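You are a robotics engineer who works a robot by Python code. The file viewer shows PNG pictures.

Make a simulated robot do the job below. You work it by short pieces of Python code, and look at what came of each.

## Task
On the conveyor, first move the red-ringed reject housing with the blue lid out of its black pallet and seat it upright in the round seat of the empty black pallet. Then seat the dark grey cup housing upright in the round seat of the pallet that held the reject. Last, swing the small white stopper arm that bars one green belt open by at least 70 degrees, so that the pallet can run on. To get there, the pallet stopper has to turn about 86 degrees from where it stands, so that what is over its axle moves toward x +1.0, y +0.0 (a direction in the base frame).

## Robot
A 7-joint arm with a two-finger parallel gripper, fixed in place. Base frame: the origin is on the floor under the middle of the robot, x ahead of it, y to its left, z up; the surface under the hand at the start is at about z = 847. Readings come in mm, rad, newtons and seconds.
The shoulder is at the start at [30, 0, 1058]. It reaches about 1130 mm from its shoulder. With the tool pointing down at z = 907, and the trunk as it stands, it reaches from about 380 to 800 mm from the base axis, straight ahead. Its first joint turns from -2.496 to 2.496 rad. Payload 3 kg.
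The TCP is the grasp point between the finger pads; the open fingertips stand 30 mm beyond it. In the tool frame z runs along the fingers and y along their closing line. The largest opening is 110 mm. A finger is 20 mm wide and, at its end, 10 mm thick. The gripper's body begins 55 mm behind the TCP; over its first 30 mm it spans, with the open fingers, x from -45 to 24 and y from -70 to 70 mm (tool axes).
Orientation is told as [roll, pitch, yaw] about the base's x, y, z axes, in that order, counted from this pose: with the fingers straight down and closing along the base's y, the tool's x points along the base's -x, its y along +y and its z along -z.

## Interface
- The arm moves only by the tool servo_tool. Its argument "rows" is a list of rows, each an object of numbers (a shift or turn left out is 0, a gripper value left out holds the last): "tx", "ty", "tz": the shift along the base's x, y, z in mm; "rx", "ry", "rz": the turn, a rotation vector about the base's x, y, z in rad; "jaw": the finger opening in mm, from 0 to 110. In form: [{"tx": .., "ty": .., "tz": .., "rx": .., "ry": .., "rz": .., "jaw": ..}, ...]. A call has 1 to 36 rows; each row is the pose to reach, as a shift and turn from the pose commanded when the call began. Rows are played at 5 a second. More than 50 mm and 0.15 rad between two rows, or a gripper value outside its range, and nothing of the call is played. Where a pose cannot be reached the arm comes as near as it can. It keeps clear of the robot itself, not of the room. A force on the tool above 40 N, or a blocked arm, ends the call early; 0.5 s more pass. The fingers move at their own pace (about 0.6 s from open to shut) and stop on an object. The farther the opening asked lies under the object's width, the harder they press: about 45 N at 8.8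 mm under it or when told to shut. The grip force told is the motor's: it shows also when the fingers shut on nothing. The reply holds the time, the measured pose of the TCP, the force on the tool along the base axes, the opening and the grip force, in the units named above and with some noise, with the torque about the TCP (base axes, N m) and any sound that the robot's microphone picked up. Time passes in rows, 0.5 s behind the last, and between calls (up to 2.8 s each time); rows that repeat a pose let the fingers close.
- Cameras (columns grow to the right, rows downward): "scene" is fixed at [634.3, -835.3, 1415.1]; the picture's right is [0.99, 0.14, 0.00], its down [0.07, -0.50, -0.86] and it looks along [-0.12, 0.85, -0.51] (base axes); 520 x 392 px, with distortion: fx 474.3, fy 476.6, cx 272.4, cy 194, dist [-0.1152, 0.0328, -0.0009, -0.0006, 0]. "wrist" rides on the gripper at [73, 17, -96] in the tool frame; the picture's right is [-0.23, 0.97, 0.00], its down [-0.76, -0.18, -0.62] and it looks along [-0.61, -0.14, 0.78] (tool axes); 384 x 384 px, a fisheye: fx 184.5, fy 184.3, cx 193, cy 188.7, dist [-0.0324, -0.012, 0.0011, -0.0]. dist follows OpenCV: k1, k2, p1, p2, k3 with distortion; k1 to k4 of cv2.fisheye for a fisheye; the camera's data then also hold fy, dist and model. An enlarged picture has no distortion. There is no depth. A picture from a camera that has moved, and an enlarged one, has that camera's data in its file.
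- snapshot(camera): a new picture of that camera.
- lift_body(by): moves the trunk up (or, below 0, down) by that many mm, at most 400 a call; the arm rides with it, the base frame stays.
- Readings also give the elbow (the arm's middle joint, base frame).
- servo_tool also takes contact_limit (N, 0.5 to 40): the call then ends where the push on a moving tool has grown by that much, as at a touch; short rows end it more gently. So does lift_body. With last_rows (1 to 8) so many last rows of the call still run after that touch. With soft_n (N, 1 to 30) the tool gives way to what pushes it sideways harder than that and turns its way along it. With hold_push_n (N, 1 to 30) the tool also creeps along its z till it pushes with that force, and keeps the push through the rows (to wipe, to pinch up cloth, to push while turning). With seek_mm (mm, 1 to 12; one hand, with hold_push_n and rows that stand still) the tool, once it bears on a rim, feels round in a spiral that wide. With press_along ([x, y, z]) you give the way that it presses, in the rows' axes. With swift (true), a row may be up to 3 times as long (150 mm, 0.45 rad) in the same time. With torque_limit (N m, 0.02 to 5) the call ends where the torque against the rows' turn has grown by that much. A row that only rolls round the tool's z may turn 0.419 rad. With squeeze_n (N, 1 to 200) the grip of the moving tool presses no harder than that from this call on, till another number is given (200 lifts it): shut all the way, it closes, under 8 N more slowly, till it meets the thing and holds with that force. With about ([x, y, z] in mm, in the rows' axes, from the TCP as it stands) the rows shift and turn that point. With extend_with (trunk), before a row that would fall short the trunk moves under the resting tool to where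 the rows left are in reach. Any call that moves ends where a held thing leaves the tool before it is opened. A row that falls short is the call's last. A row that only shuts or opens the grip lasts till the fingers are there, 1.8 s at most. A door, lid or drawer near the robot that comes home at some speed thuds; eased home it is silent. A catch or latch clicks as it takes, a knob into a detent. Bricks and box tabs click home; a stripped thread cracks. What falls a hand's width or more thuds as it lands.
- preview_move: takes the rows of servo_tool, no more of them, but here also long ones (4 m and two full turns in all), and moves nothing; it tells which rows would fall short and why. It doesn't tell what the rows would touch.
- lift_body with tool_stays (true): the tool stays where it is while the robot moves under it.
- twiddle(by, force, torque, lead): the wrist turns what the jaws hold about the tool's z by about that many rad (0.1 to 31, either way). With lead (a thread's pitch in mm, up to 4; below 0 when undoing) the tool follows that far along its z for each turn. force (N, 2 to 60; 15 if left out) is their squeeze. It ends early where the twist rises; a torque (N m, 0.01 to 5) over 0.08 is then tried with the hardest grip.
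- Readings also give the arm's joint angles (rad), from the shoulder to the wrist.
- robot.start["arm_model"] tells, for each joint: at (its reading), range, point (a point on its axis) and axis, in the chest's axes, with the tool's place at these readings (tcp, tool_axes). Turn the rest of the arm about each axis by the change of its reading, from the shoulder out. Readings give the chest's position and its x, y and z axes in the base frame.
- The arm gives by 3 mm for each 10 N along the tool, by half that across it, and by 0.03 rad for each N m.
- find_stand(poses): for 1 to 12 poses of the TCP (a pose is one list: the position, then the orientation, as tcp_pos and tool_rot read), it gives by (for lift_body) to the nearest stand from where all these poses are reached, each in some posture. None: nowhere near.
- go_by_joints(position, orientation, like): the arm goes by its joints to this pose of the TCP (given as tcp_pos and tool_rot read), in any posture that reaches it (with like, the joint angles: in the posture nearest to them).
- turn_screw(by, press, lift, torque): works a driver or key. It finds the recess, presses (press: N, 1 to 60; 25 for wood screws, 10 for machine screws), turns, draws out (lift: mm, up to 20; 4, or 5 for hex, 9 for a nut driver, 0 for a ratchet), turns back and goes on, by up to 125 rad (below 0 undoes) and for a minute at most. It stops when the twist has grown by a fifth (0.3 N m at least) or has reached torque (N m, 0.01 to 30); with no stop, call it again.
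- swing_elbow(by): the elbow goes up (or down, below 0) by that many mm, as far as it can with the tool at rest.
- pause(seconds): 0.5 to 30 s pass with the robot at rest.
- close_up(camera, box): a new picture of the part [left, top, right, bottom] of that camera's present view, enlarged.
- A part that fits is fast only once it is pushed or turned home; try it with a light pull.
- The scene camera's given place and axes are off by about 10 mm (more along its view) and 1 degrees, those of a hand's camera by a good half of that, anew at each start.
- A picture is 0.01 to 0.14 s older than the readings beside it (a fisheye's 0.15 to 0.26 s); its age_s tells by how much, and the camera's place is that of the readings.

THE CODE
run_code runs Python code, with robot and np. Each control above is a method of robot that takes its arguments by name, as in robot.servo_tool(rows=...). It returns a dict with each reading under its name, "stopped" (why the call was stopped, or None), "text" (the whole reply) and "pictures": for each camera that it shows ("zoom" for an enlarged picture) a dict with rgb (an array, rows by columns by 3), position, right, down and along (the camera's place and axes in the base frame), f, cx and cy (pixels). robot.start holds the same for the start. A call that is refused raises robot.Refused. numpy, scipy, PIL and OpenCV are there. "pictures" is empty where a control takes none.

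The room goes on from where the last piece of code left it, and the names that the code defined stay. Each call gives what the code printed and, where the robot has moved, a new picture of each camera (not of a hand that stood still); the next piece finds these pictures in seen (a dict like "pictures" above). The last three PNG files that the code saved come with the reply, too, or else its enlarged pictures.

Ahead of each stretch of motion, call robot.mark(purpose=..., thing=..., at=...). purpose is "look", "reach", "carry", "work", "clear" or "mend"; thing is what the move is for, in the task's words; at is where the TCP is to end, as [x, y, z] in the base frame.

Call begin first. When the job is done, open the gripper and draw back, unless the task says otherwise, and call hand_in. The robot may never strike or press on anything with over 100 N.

Request:
begin()

```text
The code runs in /workdir/runs/start0.
time: 0.0
tcp_pos: [457.3, -333.6, 1165.0]
tool_rot: [0.0, 0.001, -0.001]
force: [0.2, 0.0, 0.3]
ft_torque: [-0.03, -0.01, -0.02]
width: 110.1
grasp_force: 0.1
joint angles: [0.628, 0.173, 0.035, 0.367, -0.066, 0.386, -0.635]
elbow: [292.5, -211.9, 1531.8]
trunk travel left (down, up): [-436.0, 54.0]
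chest position: [0.3, 0.1, 1141.4]
chest axes: [[1.0, -0.0004, -0.0005], [0.0004, 1.0, 0.0], [0.0005, 0.0, 1.0]]
at 0 s; pictures: scene, wrist
```

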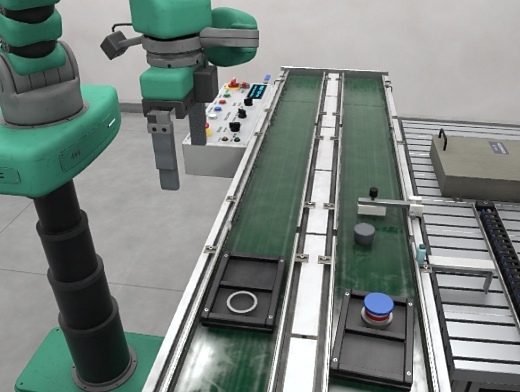

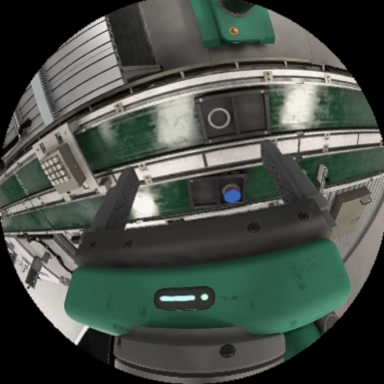

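```python
import numpy as np, cv2
from PIL import Image
print(robot.start.keys())
print(robot.start['arm_model'])
for k,p in robot.start['pictures'].items():
    print(k,{a:b for a,b in p.items() if a!='rgb'})
Z={}
def zoom(name,cam,box):
    r=robot.close_up(camera=cam,box=box)
    p=r['pictures']['zoom']; Z[name]=p
    Image.fromarray(p['rgb']).save(name+'.png')
    print(name,p['rgb'].shape,{a:b for a,b in p.items() if a!='rgb'})
    return p
zoom('a','scene',[320,270,440,390]);zoom('b','scene',[190,235,300,345]);zoom('c','scene',[340,170,440,270])
```

```text
dict_keys(['stopped', 'text', 'time', 'tcp_pos', 'tool_rot', 'force', 'ft_torque', 'width', 'grasp_force', 'joint angles', 'elbow', 'trunk travel left (down, up)', 'chest position', 'chest axes', 'pictures', 'arm_model'])
{'at': [0.62814, 0.17314, 0.03456, 0.36582, -0.06562, 0.38642, -0.63582], 'range': [[-2.46091, 2.46091], [-0.41888, 0.64577], [-0.62832, 0.62832], [-0.29671, 0.64577], [-2.86234, 2.86234], [-0.68068, 0.68068], [-3.00197, 3.00197]], 'point': [[29.5, 0.0, -83.5], [59.2, -21.6, 140.1], [115.4, -65.6, 265.1], [293.4, -214.1, 392.1], [346.5, -253.3, 363.3], [455.3, -333.7, 219.8], [455.3, -333.6, 159.8]], 'axis': [[0.0005, 0.0, -1.0], [1.7629, 2.4273, 0.0007], [1.4054, -1.0204, -0.9918], [2.4559, 3.1481, 0.241], [0.7372, -0.5444, -0.4002], [1.7824, 2.4131, 0.0005], [0.0001, 0.0001, -1.0]], 'slides': [False, False, False, False, False, False, False], 'tcp': [455.3, -333.6, 24.8], 'tool_axes': [[-1.0, 0.0004, -0.0001], [0.0004, 1.0, 0.0001], [0.0001, 0.0001, -1.0]]}
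scene {'position': array([ 634.3, -835.3, 1415.1]), 'right': array([0.9895, 0.1445, 0.    ]), 'down': array([ 0.0736, -0.5038, -0.8607]), 'along': array([-0.1243,  0.8516, -0.5091]), 'f': 474.3, 'cx': 272.4, 'cy': 194.0, 'fy': 476.6, 'dist': array([-0.1152,  0.0328, -0.0009, -0.0006,  0.    ]), 'model': 'radial', 'age_s': 0.042}
wrist {'position': array([ 383.4, -317.1, 1261.1]), 'right': array([0.2273, 0.9738, 0.0021]), 'down': array([ 0.7612, -0.1791,  0.6232]), 'along': array([ 0.6074, -0.1401, -0.782 ]), 'f': 184.5, 'cx': 193.0, 'cy': 188.7, 'fy': 184.3, 'dist': array([-0.0324, -0.012 ,  0.0011, -0.    ]), 'model': 'fisheye', 'age_s': 0.181}
a (392, 520, 3) {'position': array([ 634.3, -835.3, 1415.1]), 'right': array([0.9895, 0.1445, 0.    ]), 'down': array([ 0.0736, -0.5038, -0.8607]), 'along': array([-0.1243,  0.8516, -0.5091]), 'f': 1473.3, 'cx': -84.0, 'cy': -236.3, 'age_s': 0.042}
b (392, 520, 3) {'position': array([ 634.3, -835.3, 1415.1]), 'right': array([0.9895, 0.1445, 0.    ]), 'down': array([ 0.0736, -0.5038, -0.8607]), 'along': array([-0.1243,  0.8516, -0.5091]), 'f': 1661.1, 'cx': 357.4, 'cy': -143.3, 'age_s': 0.042}
c (392, 520, 3) {'position': array([ 634.3, -835.3, 1415.1]), 'right': array([0.9895, 0.1445, 0.    ]), 'down': array([ 0.0736, -0.5038, -0.8607]), 'along': array([-0.1243,  0.8516, -0.5091]), 'f': 1833.1, 'cx': -201.0, 'cy': 93.5, 'age_s': 0.042}
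at 0 s; pictures: a.png, b.png, c.png
```

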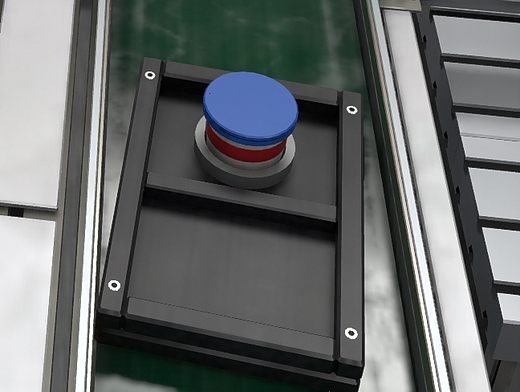

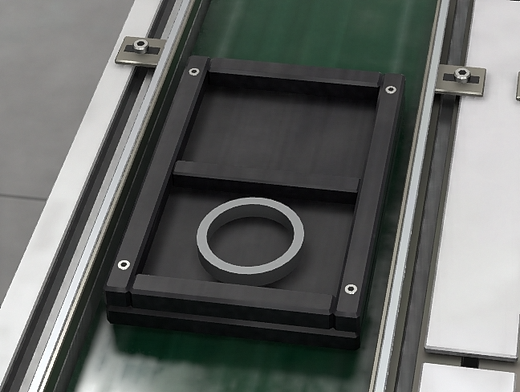

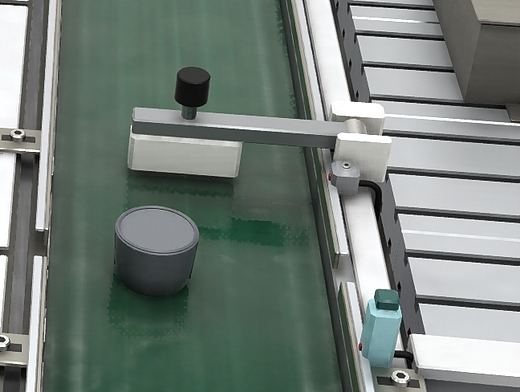

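```python
zoom('d','scene',[345,215,385,255]);zoom('e','scene',[352,180,428,226]);zoom('f','scene',[352,285,404,335])
```

```text
d (392, 520, 3) {'position': array([ 634.3, -835.3, 1415.1]), 'right': array([0.9895, 0.1445, 0.    ]), 'down': array([ 0.0736, -0.5038, -0.8607]), 'along': array([-0.1243,  0.8516, -0.5091]), 'f': 4613.4, 'cx': -646.7, 'cy': -204.2, 'age_s': 0.042}
e (392, 520, 3) {'position': array([ 634.3, -835.3, 1415.1]), 'right': array([0.9895, 0.1445, 0.    ]), 'down': array([ 0.0736, -0.5038, -0.8607]), 'along': array([-0.1243,  0.8516, -0.5091]), 'f': 3168.9, 'cx': -533.9, 'cy': 134.6, 'age_s': 0.042}
f (392, 520, 3) {'position': array([ 634.3, -835.3, 1415.1]), 'right': array([0.9895, 0.1445, 0.    ]), 'down': array([ 0.0736, -0.5038, -0.8607]), 'along': array([-0.1243,  0.8516, -0.5091]), 'f': 3577.6, 'cx': -549.3, 'cy': -688.6, 'age_s': 0.042}
at 0 s; pictures: d.png, e.png, f.png
```

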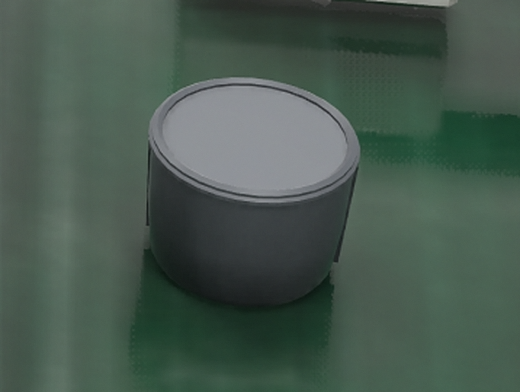

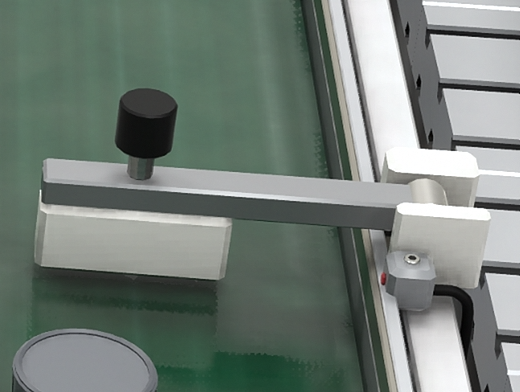

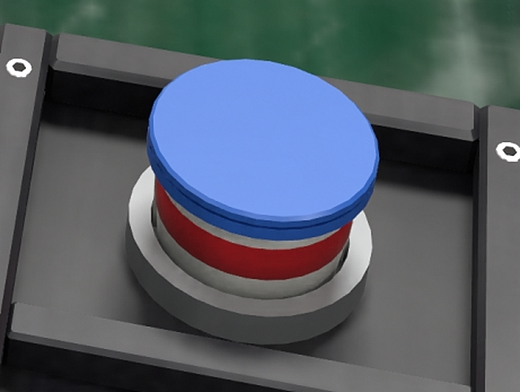

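```python
zoom('g','wrist',[190,80,280,150]);zoom('h','wrist',[180,160,270,220]);zoom('i','wrist',[100,60,350,240])
```

```text
g (384, 384, 3) {'position': array([ 383.4, -317.1, 1261.1]), 'right': array([0.2273, 0.9738, 0.0021]), 'down': array([ 0.7612, -0.1791,  0.6232]), 'along': array([ 0.6074, -0.1401, -0.782 ]), 'f': 611.5, 'cx': 11.3, 'cy': 489.9, 'age_s': 0.181}
h (384, 384, 3) {'position': array([ 383.4, -317.1, 1261.1]), 'right': array([0.2273, 0.9738, 0.0021]), 'down': array([ 0.7612, -0.1791,  0.6232]), 'along': array([ 0.6074, -0.1401, -0.782 ]), 'f': 734.6, 'cx': 52.0, 'cy': 186.2, 'age_s': 0.181}
i (384, 384, 3) {'position': array([ 383.4, -317.1, 1261.1]), 'right': array([0.2273, 0.9738, 0.0021]), 'down': array([ 0.7612, -0.1791,  0.6232]), 'along': array([ 0.6074, -0.1401, -0.782 ]), 'f': 133.9, 'cx': 96.6, 'cy': 287.0, 'age_s': 0.181}
at 0 s; pictures: g.png, h.png, i.png
```

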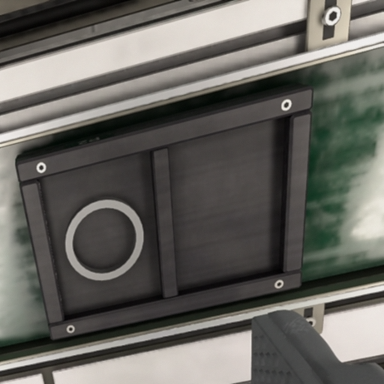

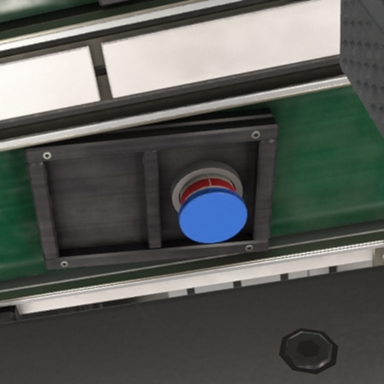

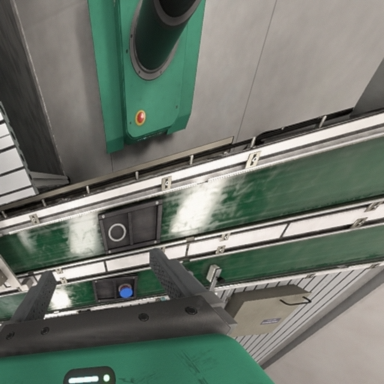

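```python
def ray(p,u,v):
    if p.get('model')=='fisheye':
        K=np.array([[p['f'],0,p['cx']],[0,p['fy'],p['cy']],[0,0,1]])
        x,y=cv2.fisheye.undistortPoints(np.array([[[u,v]]],float),K,np.array(p['dist'],float))[0,0]
    elif p.get('model')=='radial':
        K=np.array([[p['f'],0,p['cx']],[0,p['fy'],p['cy']],[0,0,1]])
        x,y=cv2.undistortPoints(np.array([[[u,v]]],float),K,np.array(p['dist'],float))[0,0]
    else:
        x=(u-p['cx'])/p['f'];y=(v-p['cy'])/p['f']
    d=p['along']+x*p['right']+y*p['down']
    return np.array(p['position'],float),d/np.linalg.norm(d)
def tri(*rs):
    A=np.zeros((3,3));b=np.zeros(3)
    for o,d in rs:
        M=np.eye(3)-np.outer(d,d);A+=M;b+=M@o
    X=np.linalg.solve(A,b)
    return X,[float(np.linalg.norm(np.cross(X-o,d))) for o,d in rs]
def onz(p,u,v,z):
    o,d=ray(p,u,v);return o+d*(z-o[2])/d[2]
def cen(p,u,v,r=8):
    g=p['rgb'].astype(float).mean(2)
    for _ in range(2):
        u0,v0=int(round(u)),int(round(v))
        w=g[v0-r:v0+r+1,u0-r:u0+r+1]
        th=(np.median(w)+w.max())/2
        m=(w>th).astype(np.uint8)
        ys,xs=np.nonzero(m)
        h=cv2.convexHull(np.c_[xs,ys].astype(np.int32));M=cv2.moments(h)
        u,v=u0-r+M['m10']/M['m00'],v0-r+M['m01']/M['m00']
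    return u,v
np.set_printoptions(precision=1,suppress=True)
prs=[('b',(193,72),'g',(286,105)),('b',(390,90),'g',(279,284)),('b',(123,265),'g',(41,168)),('b',(350,289),'g',(71,329)),
('a',(149,75),'h',(256,134)),('a',(352,110),'h',(249,248)),('a',(114,286),'h',(47,156)),('a',(351,333),'h',(65,264))]
SC=[]
for a,pa,b,pb in prs:
    ua=cen(Z[a],*pa);ub=cen(Z[b],*pb,r=7)
    SC.append((a,ua,b,ub))
    print(np.array(ua),np.array(ub),*tri(ray(Z[a],*ua),ray(Z[b],*ub)))
print('ring',tri(ray(Z['b'],250,235.5),ray(Z['g'],104,240)))
print('lid',tri(ray(Z['f'],264,138),ray(Z['h'],213,217)))
```

```text
[193.5  71.1] [286.  104.4] [ 455.7 -188.8  895.3] [0.833065178333362, 0.8330651783332673]
[390.5  89.1] [278.6 283.6] [ 554.  -186.1  891.3] [2.8765298373961787, 2.876529837396101]
[123.3 264.3] [ 40.9 167.2] [ 455.3 -317.   888.1] [0.9322463877818913, 0.9322463877818582]
[350.5 288.8] [ 70.3 328.6] [ 554.5 -316.1  885.6] [1.0972176450066677, 1.0972176450067197]
[149.5  74.9] [255.3 134.1] [ 668.5 -250.1  884.9] [3.8451196853832164, 3.8451196853831466]
[351.5 109.4] [246.1 244.4] [ 768.6 -260.2  881.4] [6.286591327708022, 6.286591327707753]
[113.7 284.9] [ 46.5 155. ] [ 655.4 -382.   880.7] [2.070168718338384, 2.0701687183382913]
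[350.8 332.9] [ 63.4 262.8] [ 756.5 -392.5  878.2] [3.6583086519700427, 3.6583086519699517]
ring (array([ 504.5, -287.4,  883.3]), [0.604016382398412, 0.6040163823984139])
lid (array([ 716.4, -283.5,  901.8]), [4.391414543311729, 4.391414543311615])
at 0 s; pictures: none, as the robot has not moved
```

```python
from scipy.spatial.transform import Rotation as Rot
R0=np.diag([-1.,1,-1])
def Rtool(rpy): return Rot.from_euler('xyz',rpy).as_matrix()@R0
def proj(p,X):
    X=np.atleast_2d(X)-p['position']
    c=np.c_[X@p['right'],X@p['down'],X@p['along']]
    return np.c_[p['cx']+p['f']*c[:,0]/c[:,2],p['cy']+p['f']*c[:,1]/c[:,2]]
def show(p,name,pts=None,s=2,lines=None):
    im=cv2.resize(np.ascontiguousarray(p['rgb']),None,fx=s,fy=s,interpolation=cv2.INTER_CUBIC)
    if pts is not None:
        for u,v in pts: cv2.circle(im,(int(round((u+.5)*s-.5)),int(round((v+.5)*s-.5))),1,(255,255,0),-1)
    Image.fromarray(im).save(name+'.png')
def zoom(name,cam,box,n=1,s=2,save=True):
    ps=[robot.close_up(camera=cam,box=[int(round(b)) for b in box]) for _ in range(n)]
    p=dict(ps[0]['pictures']['zoom'])
    p['rgb']=np.mean([q['pictures']['zoom']['rgb'] for q in ps],0).round().astype(np.uint8)
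    for k in ['position','right','down','along']: p[k]=np.mean([q['pictures']['zoom'][k] for q in ps],0)
    p['cam']=cam
    Z[name]=p
    if save: show(p,name,s=s)
    return p
st=robot.start
T=np.array(st['tcp_pos']);R=Rtool(st['tool_rot'])
tips=np.array([[sx*10,sy*yy,30] for sx in(-1,1) for sy in(-1,1) for yy in(55,65)])
W=T+tips@R.T
for n,c,b in [('fl','wrist',[95,155,159,219]),('fr','wrist',[245,128,309,192]),('fs','scene',[125,110,225,200])]:
    p=zoom(n,c,b,n=3);show(p,n,proj(p,W))
r=robot.snapshot(camera='wrist');print(r.keys(),r['text'])
```

```text
dict_keys(['stopped', 'text', 'taken', 'pictures']) taken
at 0 s; pictures: fl.png, fr.png, fs.png
```

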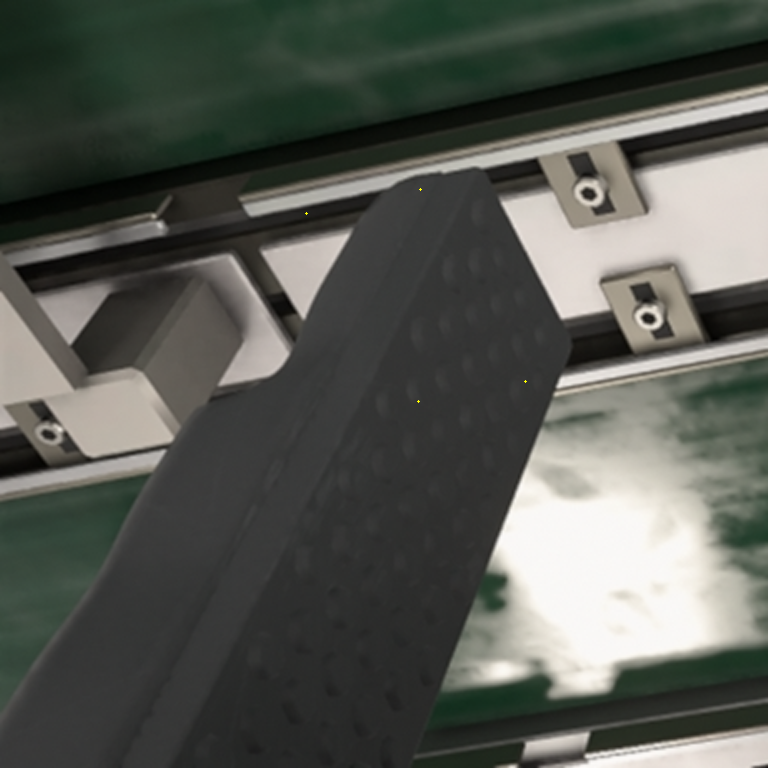

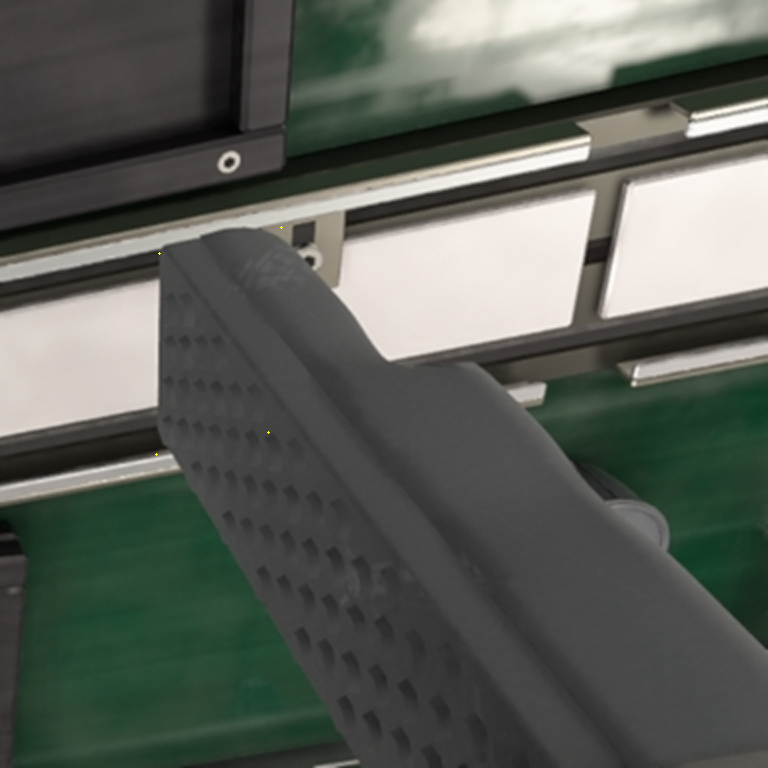

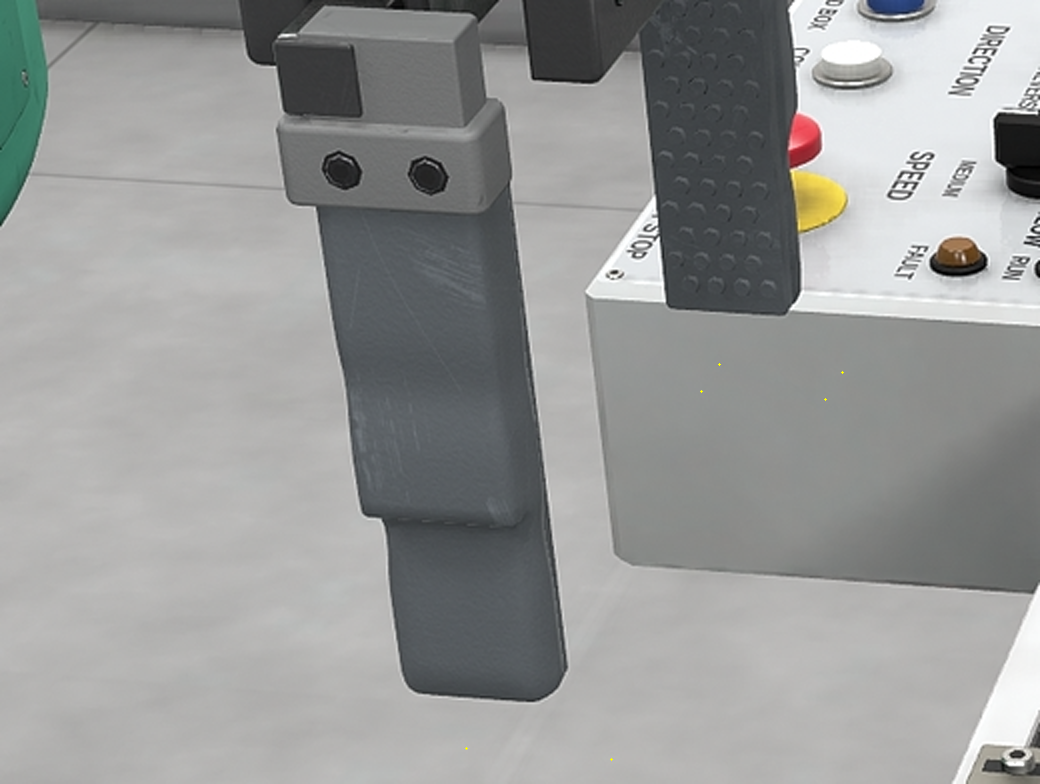

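```python
def rawproj(p,X):
    X=np.atleast_2d(X)-p['position']
    c=np.c_[X@p['right'],X@p['down'],X@p['along']]
    K=np.array([[p['f'],0,p['cx']],[0,p['fy'],p['cy']],[0,0,1]])
    if p['model']=='fisheye':
        return cv2.fisheye.projectPoints(c.reshape(-1,1,3),np.zeros(3),np.zeros(3),K,np.array(p['dist'],float))[0].reshape(-1,2)
    return cv2.projectPoints(c,np.zeros(3),np.zeros(3),K,np.array(p['dist'],float))[0].reshape(-1,2)
def snap(cam): return robot.snapshot(camera=cam)['pictures'][cam]
def sheet(ims,name,cols=4):
    h,w=ims[0].shape[:2];rows=(len(ims)+cols-1)//cols
    S=np.zeros((rows*h,cols*w,3),np.uint8)
    for i,im in enumerate(ims): S[i//cols*h:i//cols*h+h,i%cols*w:i%cols*w+w]=im
    Image.fromarray(S).save(name+'.png')
def crop(p,u,v,r=30,s=4):
    M=np.array([[s,0,r*s-s*u],[0,s,r*s-s*v]],float)
    im=cv2.warpAffine(p['rgb'],M,(2*r*s,2*r*s),flags=cv2.INTER_CUBIC)
    cv2.circle(im,(r*s,r*s),2,(255,0,0),-1);return im
def screw(cam,raw,X,half=32,r=None):
    u,v=rawproj(raw,X)[0]
    p=zoom('tmp',cam,[u-half,v-half,u+half,v+half],n=2,save=False)
    u,v=proj(p,X)[0]
    if r is None: r=int(6*p['f']/((X-p['position'])@p['along']))
    u,v=cen(p,u,v,r)
    return p,(u,v)
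rs,rw=snap('scene'),snap('wrist')
names=['E1','E2','E3','E4','R1','R2','R3','R4']
OBS=[] # (name, cam, pose id, picture meta, uv)
def meta(p): return {k:v for k,v in p.items() if k!='rgb'}
ims=[]
for nm,(a,pa,b,pb) in zip(names,prs):
    for cam,raw,z,uv in(('scene',rs,a,pa),('wrist',rw,b,pb)):
        X=onz(Z[z],*uv,885)
        p,uv=screw(cam,raw,X)
        OBS.append((nm,cam,0,meta(p),uv));ims.append(crop(p,*uv))
sheet(ims,'sheet')
zoom('ring_w0','wrist',[187,86,251,150],n=3)
zoom('ring_s0','scene',[215,278,268,326],n=3)
zoom('lid_w0','wrist',[200,162,264,226],n=3,save=False)
zoom('lid_s0','scene',[352,285,404,335],n=3,save=False)
zoom('cup_s0','scene',[340,210,390,260],n=3,save=False)
zoom('stop_s0','scene',[352,180,428,226],n=3,save=False)
for i in range(3):
    q=snap('wrist');print(q['position'],np.array(q['along'])*1000)
```

```text
Traceback (most recent call last):
  File "code6", line 34, in <module>
    p,uv=screw(cam,raw,X)
         ~~~~~^^^^^^^^^^^
  File "code6", line 21, in screw
    p=zoom('tmp',cam,[u-half,v-half,u+half,v+half],n=2,save=False)
  File "code5", line 15, in zoom
    ps=[robot.close_up(camera=cam,box=[int(round(b)) for b in box]) for _ in range(n)]
        ~~~~~~~~~~~~~~^^^^^^^^^^^^^^^^^^^^^^^^^^^^^^^^^^^^^^^^^^^^^
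Refused: 405 is not a number from 0 to 392
at 0 s; pictures: 048_zoom.png, 049_zoom.png, 050_zoom.png
```

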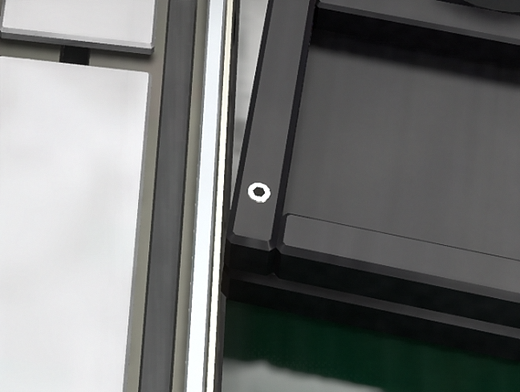

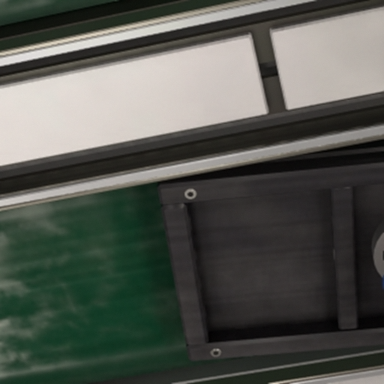

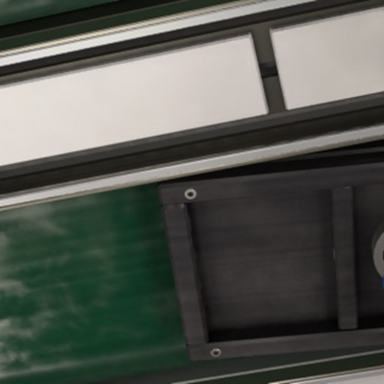

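```python
def boxat(cam,raw,X,half):
    u,v=rawproj(raw,X)[0];H,Wd=raw['rgb'].shape[:2]
    u=np.clip(u,half,Wd-half);v=np.clip(v,half,H-half)
    return [u-half,v-half,u+half,v+half]
def screw(cam,raw,X,half=32,r=None):
    p=zoom('tmp',cam,boxat(cam,raw,X,half),n=1,save=False)
    u,v=proj(p,X)[0]
    if r is None: r=int(5*p['f']/((X-p['position'])@p['along']))
    u,v=cen(p,u,v,r)
    return p,(u,v)
OBS=[];ims=[]
for nm,(a,pa,b,pb) in zip(names,prs):
    for cam,raw,z,uv in(('scene',rs,a,pa),('wrist',rw,b,pb)):
        X=onz(Z[z],*uv,885)
        p,uv=screw(cam,raw,X)
        OBS.append((nm,cam,0,meta(p),uv));ims.append(crop(p,*uv))
sheet(ims,'sheet')
zoom('ring_w0','wrist',[187,86,251,150],n=3)
zoom('ring_s0','scene',[215,278,268,326],n=3)
zoom('lid_w0','wrist',[200,162,264,226],n=3,save=False)
zoom('lid_s0','scene',[352,285,404,335],n=3,save=False)
zoom('cup_s0','scene',[340,210,390,260],n=3,save=False)
zoom('stop_s0','scene',[352,180,428,226],n=3,save=False)
for i in range(3):
    q=snap('wrist');print(q['position'],np.array(q['along'])*1000)
```

```text
[ 383.4 -317.1 1261.1] [ 607.4 -140.1 -782. ]
[ 383.4 -317.1 1261.1] [ 607.4 -140.1 -782. ]
[ 383.4 -317.1 1261.1] [ 607.4 -140.1 -782. ]
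at 0 s; pictures: sheet.png, ring_w0.png, ring_s0.png
```

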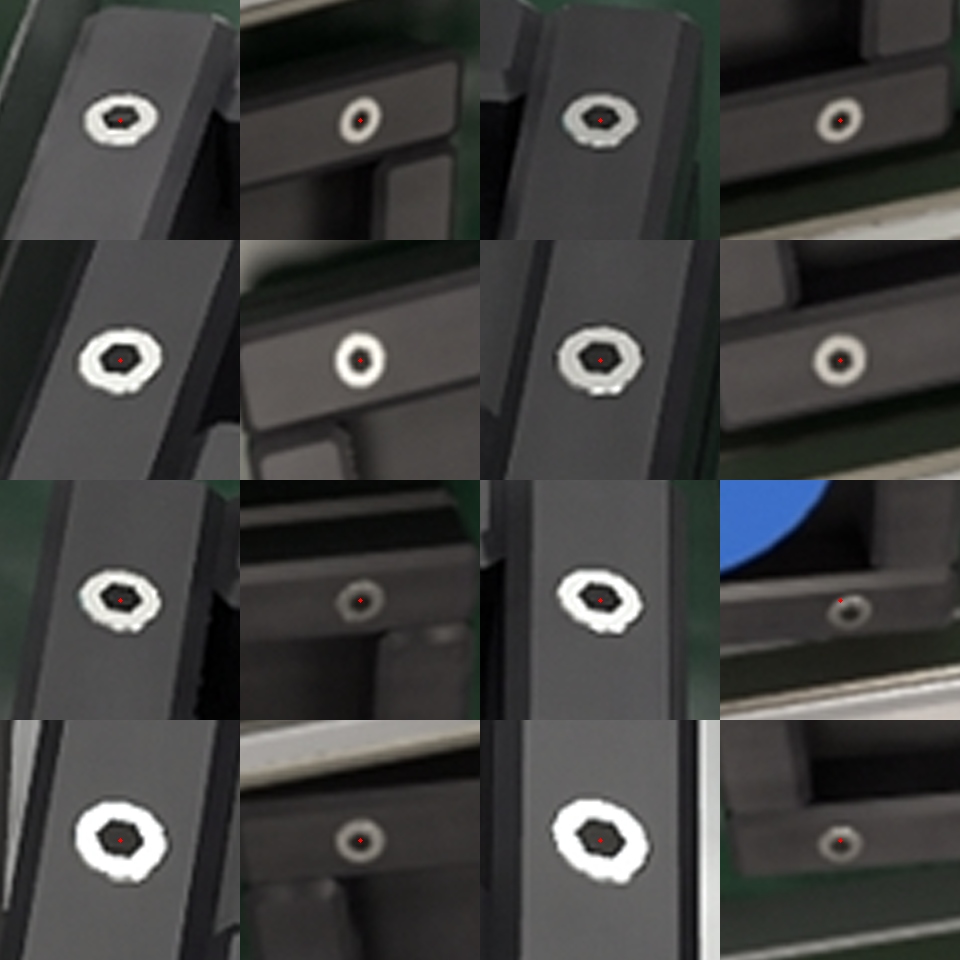

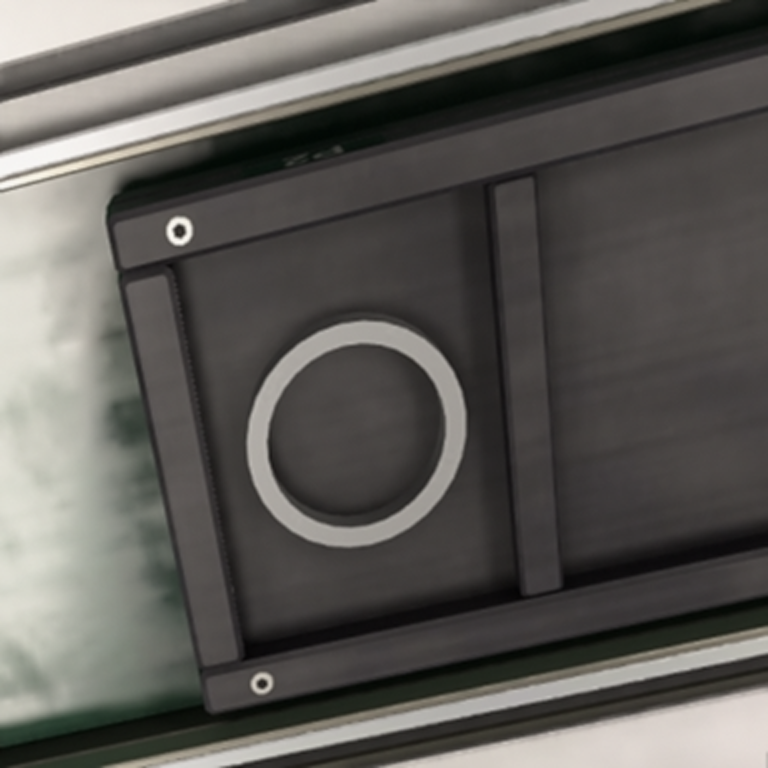

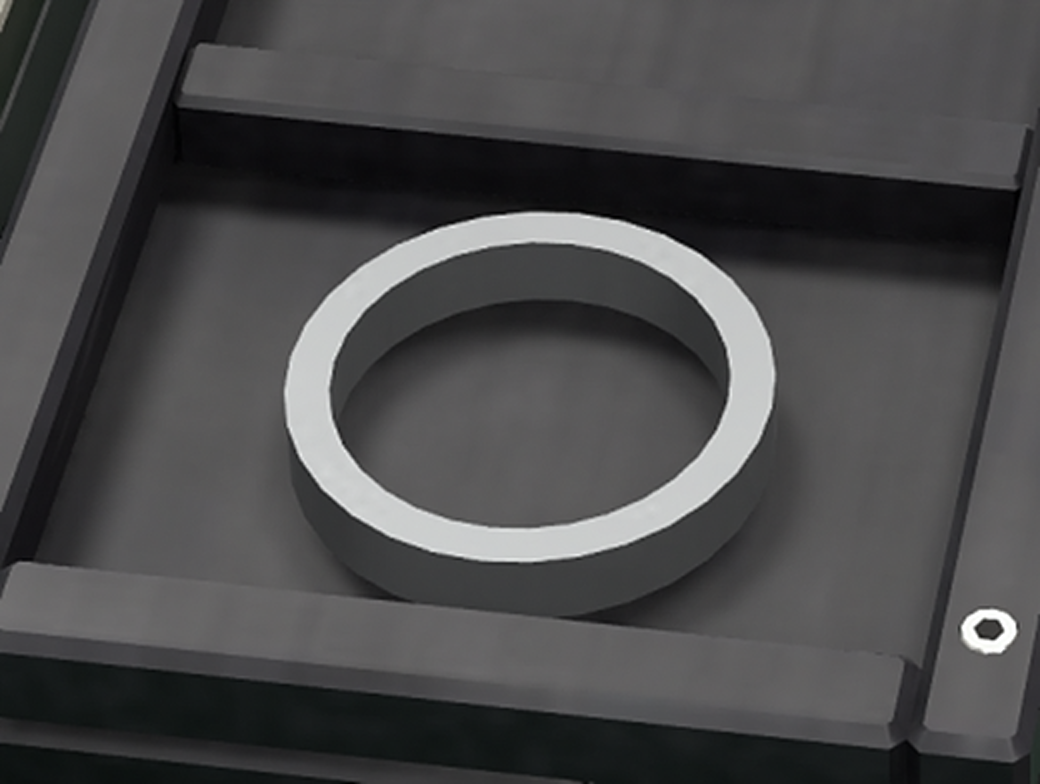

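```python
from scipy.optimize import least_squares
def fix(i,du,dv):
    o=OBS[i];OBS[i]=o[:4]+((o[4][0]+du,o[4][1]+dv),)
fix(11,2.2,2.9);fix(15,0,0.9)
def h2(u,v,s=2): return ((u+.5)/s-.5,(v+.5)/s-.5)
KN=[] # known world points: (X, cam, pose, meta, uv, sigma)
for z,cam,t,uv in [('fl','wrist',[10,-55,30],(484,168)),('fl','wrist',[-10,-55,30],(572,346)),('fr','wrist',[10,55,30],(160,247)),('fr','wrist',[-10,55,30],(160,438)),('fs','scene',[10,55,30],(667,307)),('fs','scene',[-10,55,30],(790,316)),('fs','scene',[-10,-55,30],(568,672))]:
    KN.append((T+R@np.array(t,float),cam,0,meta(Z[z]),h2(*uv),0.6))
CAL={'scene':np.zeros(6),'wrist':np.zeros(6)};PO={}
def corr(p,cam,cal=None,po=None):
    c=(CAL if cal is None else cal)[cam]
    A=np.c_[p['right'],p['down'],p['along']]
    if po is not None: c=c+po
    B=A@Rot.from_rotvec(c[3:]).as_matrix()
    q=dict(p);q['position']=p['position']+A@c[:3];q['right'],q['down'],q['along']=B.T
    return q
PT={n:tri(*[ray(o[3],*o[4]) for o in OBS if o[0]==n])[0] for n in names}
def perp(q,uv,X):
    d=(X-q['position'])@q['along']
    return (proj(q,X)[0]-np.array(uv))*d/q['f']
def BA():
    global CAL,PO
    ns=sorted(set(o[0] for o in OBS));ids=sorted(set(o[2] for o in OBS+KN if o[1]=='wrist'))
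    def un(x):
        cal={'scene':x[:6],'wrist':x[6:12]}
        po={k:x[12+6*i:18+6*i] for i,k in enumerate(ids)};o=12+6*len(ids)
        return cal,po,{n:x[o+3*i:o+3*i+3] for i,n in enumerate(ns)}
    def f(x):
        cal,po,pt=un(x)
        r=[cal['scene']/np.r_[8,8,14,.015,.015,.015],cal['wrist']/np.r_[4,4,7,.008,.008,.008]]
        for k in ids: r.append(po[k]/np.r_[.25,.25,.25,.001,.001,.001])
        zs=np.array([pt[n][2] for n in names]);r.append((zs-zs.mean())/0.1)
        for n,cam,k,m,uv in OBS: r.append(perp(corr(m,cam,cal,po[k] if cam=='wrist' else None),uv,pt[n])/0.2)
        for X,cam,k,m,uv,s in KN: r.append(perp(corr(m,cam,cal),uv,X)/s)
        return np.concatenate(r)
    x0=np.r_[CAL['scene'],CAL['wrist'],np.zeros(6*len(ids)),np.concatenate([PT[n] for n in ns])]
    s=least_squares(f,x0,x_scale='jac',loss='soft_l1',f_scale=2)
    CAL,PO,pt=un(s.x);PT.update(pt)
    sd=np.sqrt(np.diag(np.linalg.inv(s.jac.T@s.jac)));_,_,psd=un(sd)
    print('cost',s.cost,len(s.fun),len(x0),'max',np.abs(s.fun).max())
    for c in CAL: print(c,CAL[c][:3],np.degrees(CAL[c][3:]).round(2).tolist())
    for n in ns: print(n,PT[n],psd[n])
    return s
s=BA()
def C(z,k=None):
    p=Z[z];return corr(p,p['cam'],po=PO.get(k) if p['cam']=='wrist' else None)
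print('ring',tri(ray(C('ring_w0',0),*h2(356,433)),ray(C('ring_s0'),*h2(530,384))))
Z['h']['cam']='wrist'
print('lid',tri(ray(C('lid_s0'),264,137),ray(C('h',0),213,217)))
```

```text
cost 3.376576403933269 72 42 max 0.8889378806227857
scene [6.1 5.1 1.7] [-0.71, -0.1, 0.09]
wrist [-2.2  2.3 -6.2] [-0.1, -0.12, -0.21]
E1 [ 458.3 -182.2  871.3] [0.8 1.6 2.2]
E2 [ 560.5 -182.   871.3] [1.2 1.8 2.2]
E3 [ 458.4 -319.7  871.3] [0.6 1.  2.2]
E4 [ 560.6 -319.7  871.3] [1.1 1.1 2.2]
R1 [ 676.9 -251.7  871.3] [1.9 1.7 2.2]
R2 [ 778.4 -262.5  871.3] [2.7 2.  2.2]
R3 [ 662.7 -388.5  871.3] [1.9 1.3 2.2]
R4 [ 764.3 -399.   871.3] [2.6 1.6 2.2]
ring (array([ 509.2, -288.8,  866.4]), [0.3285483828551634, 0.3285483828552104])
lid (array([ 724.7, -286.9,  891.2]), [0.2767009042322082, 0.27670090423191346])
at 0 s; pictures: none, as the robot has not moved
```

```python
from scipy.interpolate import PchipInterpolator, CubicSpline
CMD={'p':np.array(st['tcp_pos'],float),'r':Rot.identity(),'j':110.}
LAST=st
def mkrows(ps,rs=None,js=None):
    rows=[]
    for i,p in enumerate(ps):
        d=np.array(p)-CMD['p'];row=dict(tx=float(d[0]),ty=float(d[1]),tz=float(d[2]))
        if rs is not None:
            v=(rs[i]*CMD['r'].inv()).as_rotvec();row.update(rx=float(v[0]),ry=float(v[1]),rz=float(v[2]))
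        if js is not None: row['jaw']=float(js[i])
        rows.append(row)
    return rows
def play(ps,rs=None,js=None,**kw):
    global LAST
    r=robot.servo_tool(rows=mkrows(ps,rs,js),**kw);LAST=r
    if r['stopped'] or kw.get('hold_push_n') or kw.get('soft_n'):
        CMD['p']=np.array(r['tcp_pos'],float)
        if rs is not None: CMD['r']=Rot.from_euler('xyz',r['tool_rot'])
    else:
        CMD['p']=np.array(ps[-1],float)
        if rs is not None: CMD['r']=rs[-1]
    if js is not None: CMD['j']=js[-1]
    print(r['text']);return r
def bez(ctrl,n):
    P=np.array(ctrl,float);t=np.linspace(0,1,400)
    from math import comb
    k=len(P)-1
    B=sum(comb(k,i)*np.outer(t**i*(1-t)**(k-i),P[i]) for i in range(k+1))
    L=np.r_[0,np.cumsum(np.linalg.norm(np.diff(B,axis=0),axis=1))]
    e=ease(n)
    return np.array([np.interp(e*L[-1],L,B[:,i]) for i in range(3)]).T
def ease(n): return 0.5-0.5*np.cos(np.pi*np.arange(1,n+1)/n)
ps=bez([CMD['p'],[700,-290,1090],[722,-287,950]],14)
pv=robot.preview_move(rows=mkrows(list(ps)+[[725,-287,905]]));print(pv['text'])
print('cup',onz(C('cup_s0'),260,196,865))
```

```text
every row is in reach
cup [710.1 -75.7 865. ]
at 0 s; pictures: scene, wrist
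```

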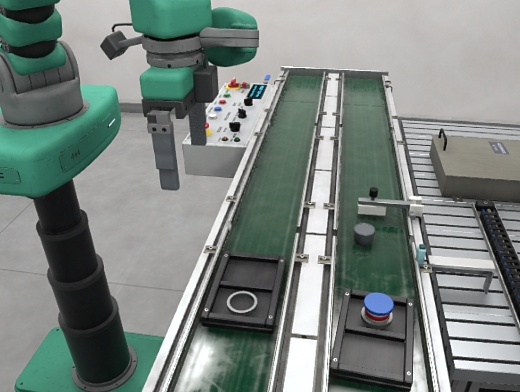

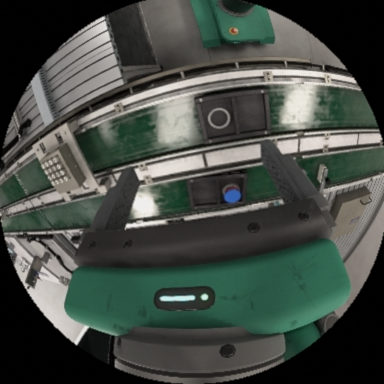

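```python
robot.mark(purpose='reach',thing='red-ringed reject housing with the blue lid',at=[724,-287,907])
ps=bez([CMD['p'],[715,-288,1090],[724,-287,950]],14)
r=play(ps,js=110+(72-110)*ease(14))
```

```text
time: 4.0
tcp_pos: [724.1, -287.9, 951.2]
tool_rot: [-0.004, -0.001, 0.0]
force: [0.0, 0.1, -0.3]
ft_torque: [-0.04, -0.02, -0.02]
width: 71.9
grasp_force: 0.0
joint angles: [0.442, 0.485, -0.033, 0.061, 0.005, 0.478, -0.375]
elbow: [511.0, -204.9, 1272.8]
joints allow a turn about the tool's z of: [3.491, -2.618]
trunk travel left (down, up): [-436.0, 54.0]
chest position: [0.8, 0.1, 1141.4]
chest axes: [[1.0, -0.0003, -0.0009], [0.0003, 1.0, 0.0001], [0.0009, -0.0001, 1.0]]
at 4 s; pictures: scene, wrist
```

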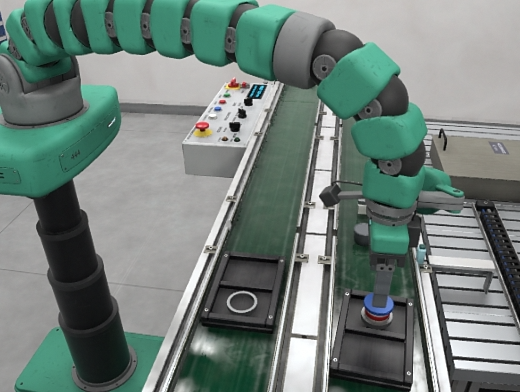

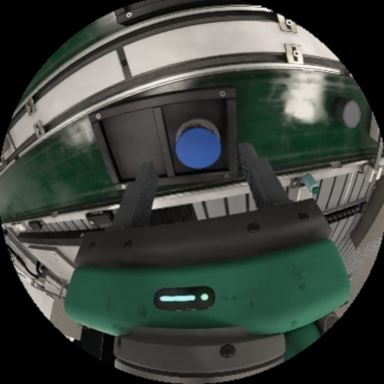

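```python
rw=snap('wrist');ims=[]
for nm in ['R1','R2','R3','R4']:
    u,v=rawproj(corr(rw,'wrist'),PT[nm])[0]
    X=onz(rw,u,v,871)
    p,uv=screw('wrist',rw,X,r=None)
    OBS.append((nm,'wrist',1,meta(p),uv));ims.append(crop(p,*uv))
sheet(ims,'sheet')
zoom('lid_w1','wrist',[160,105,240,185],n=2)
zoom('f_s1','scene',[345,262,415,332],n=2)
S1=LAST
```

```text
at 4 s; pictures: sheet.png, lid_w1.png, f_s1.png
```

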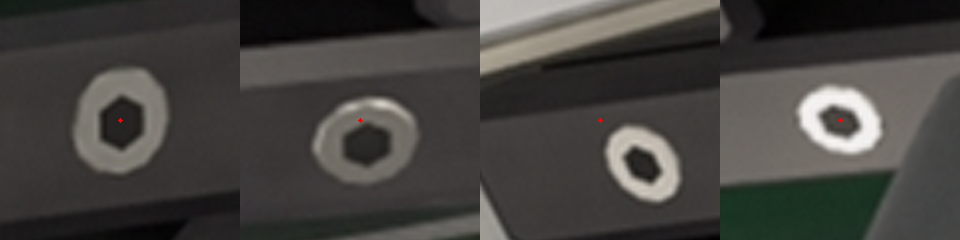

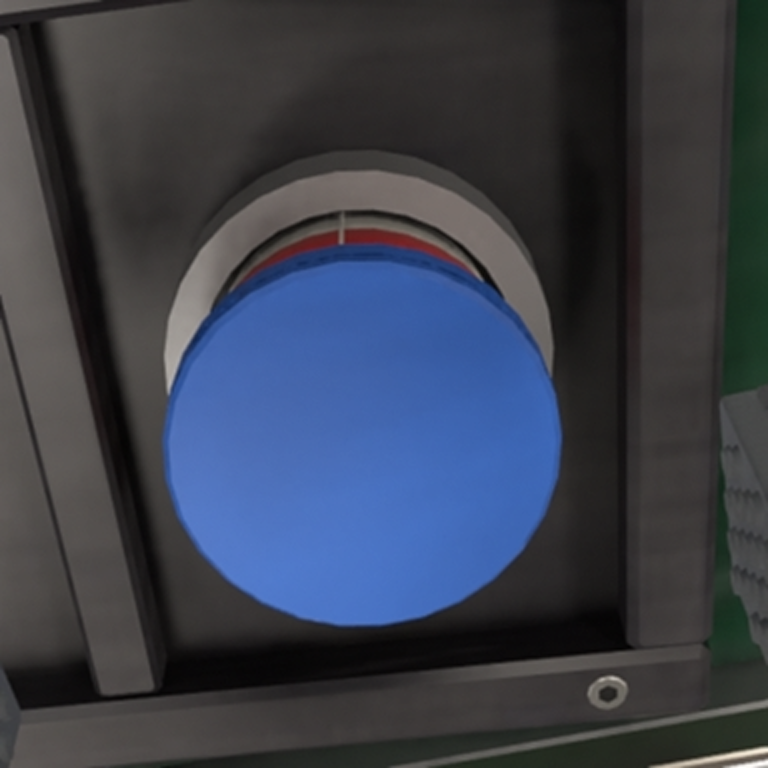

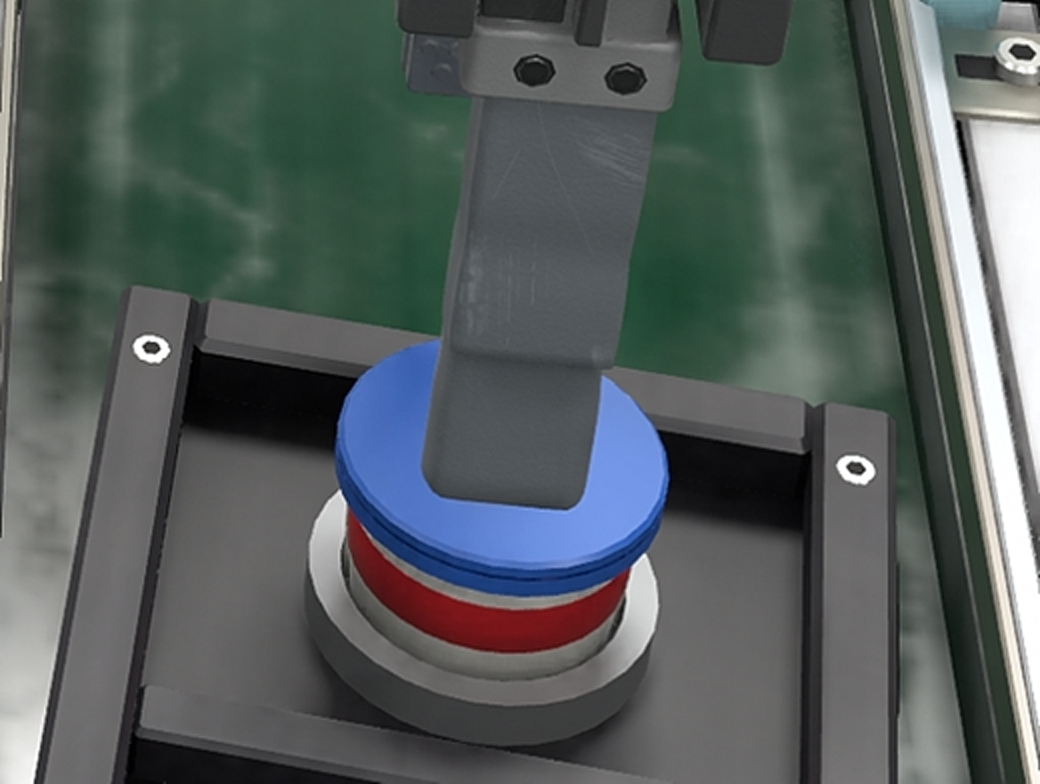

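```python
zoom('fl1','wrist',[115,135,179,199],n=2)
zoom('fr1','wrist',[215,120,279,184],n=2)
zoom('cup_w1','wrist',[328,92,368,132],n=2)
```

```text
at 4 s; pictures: fl1.png, fr1.png, cup_w1.png
```

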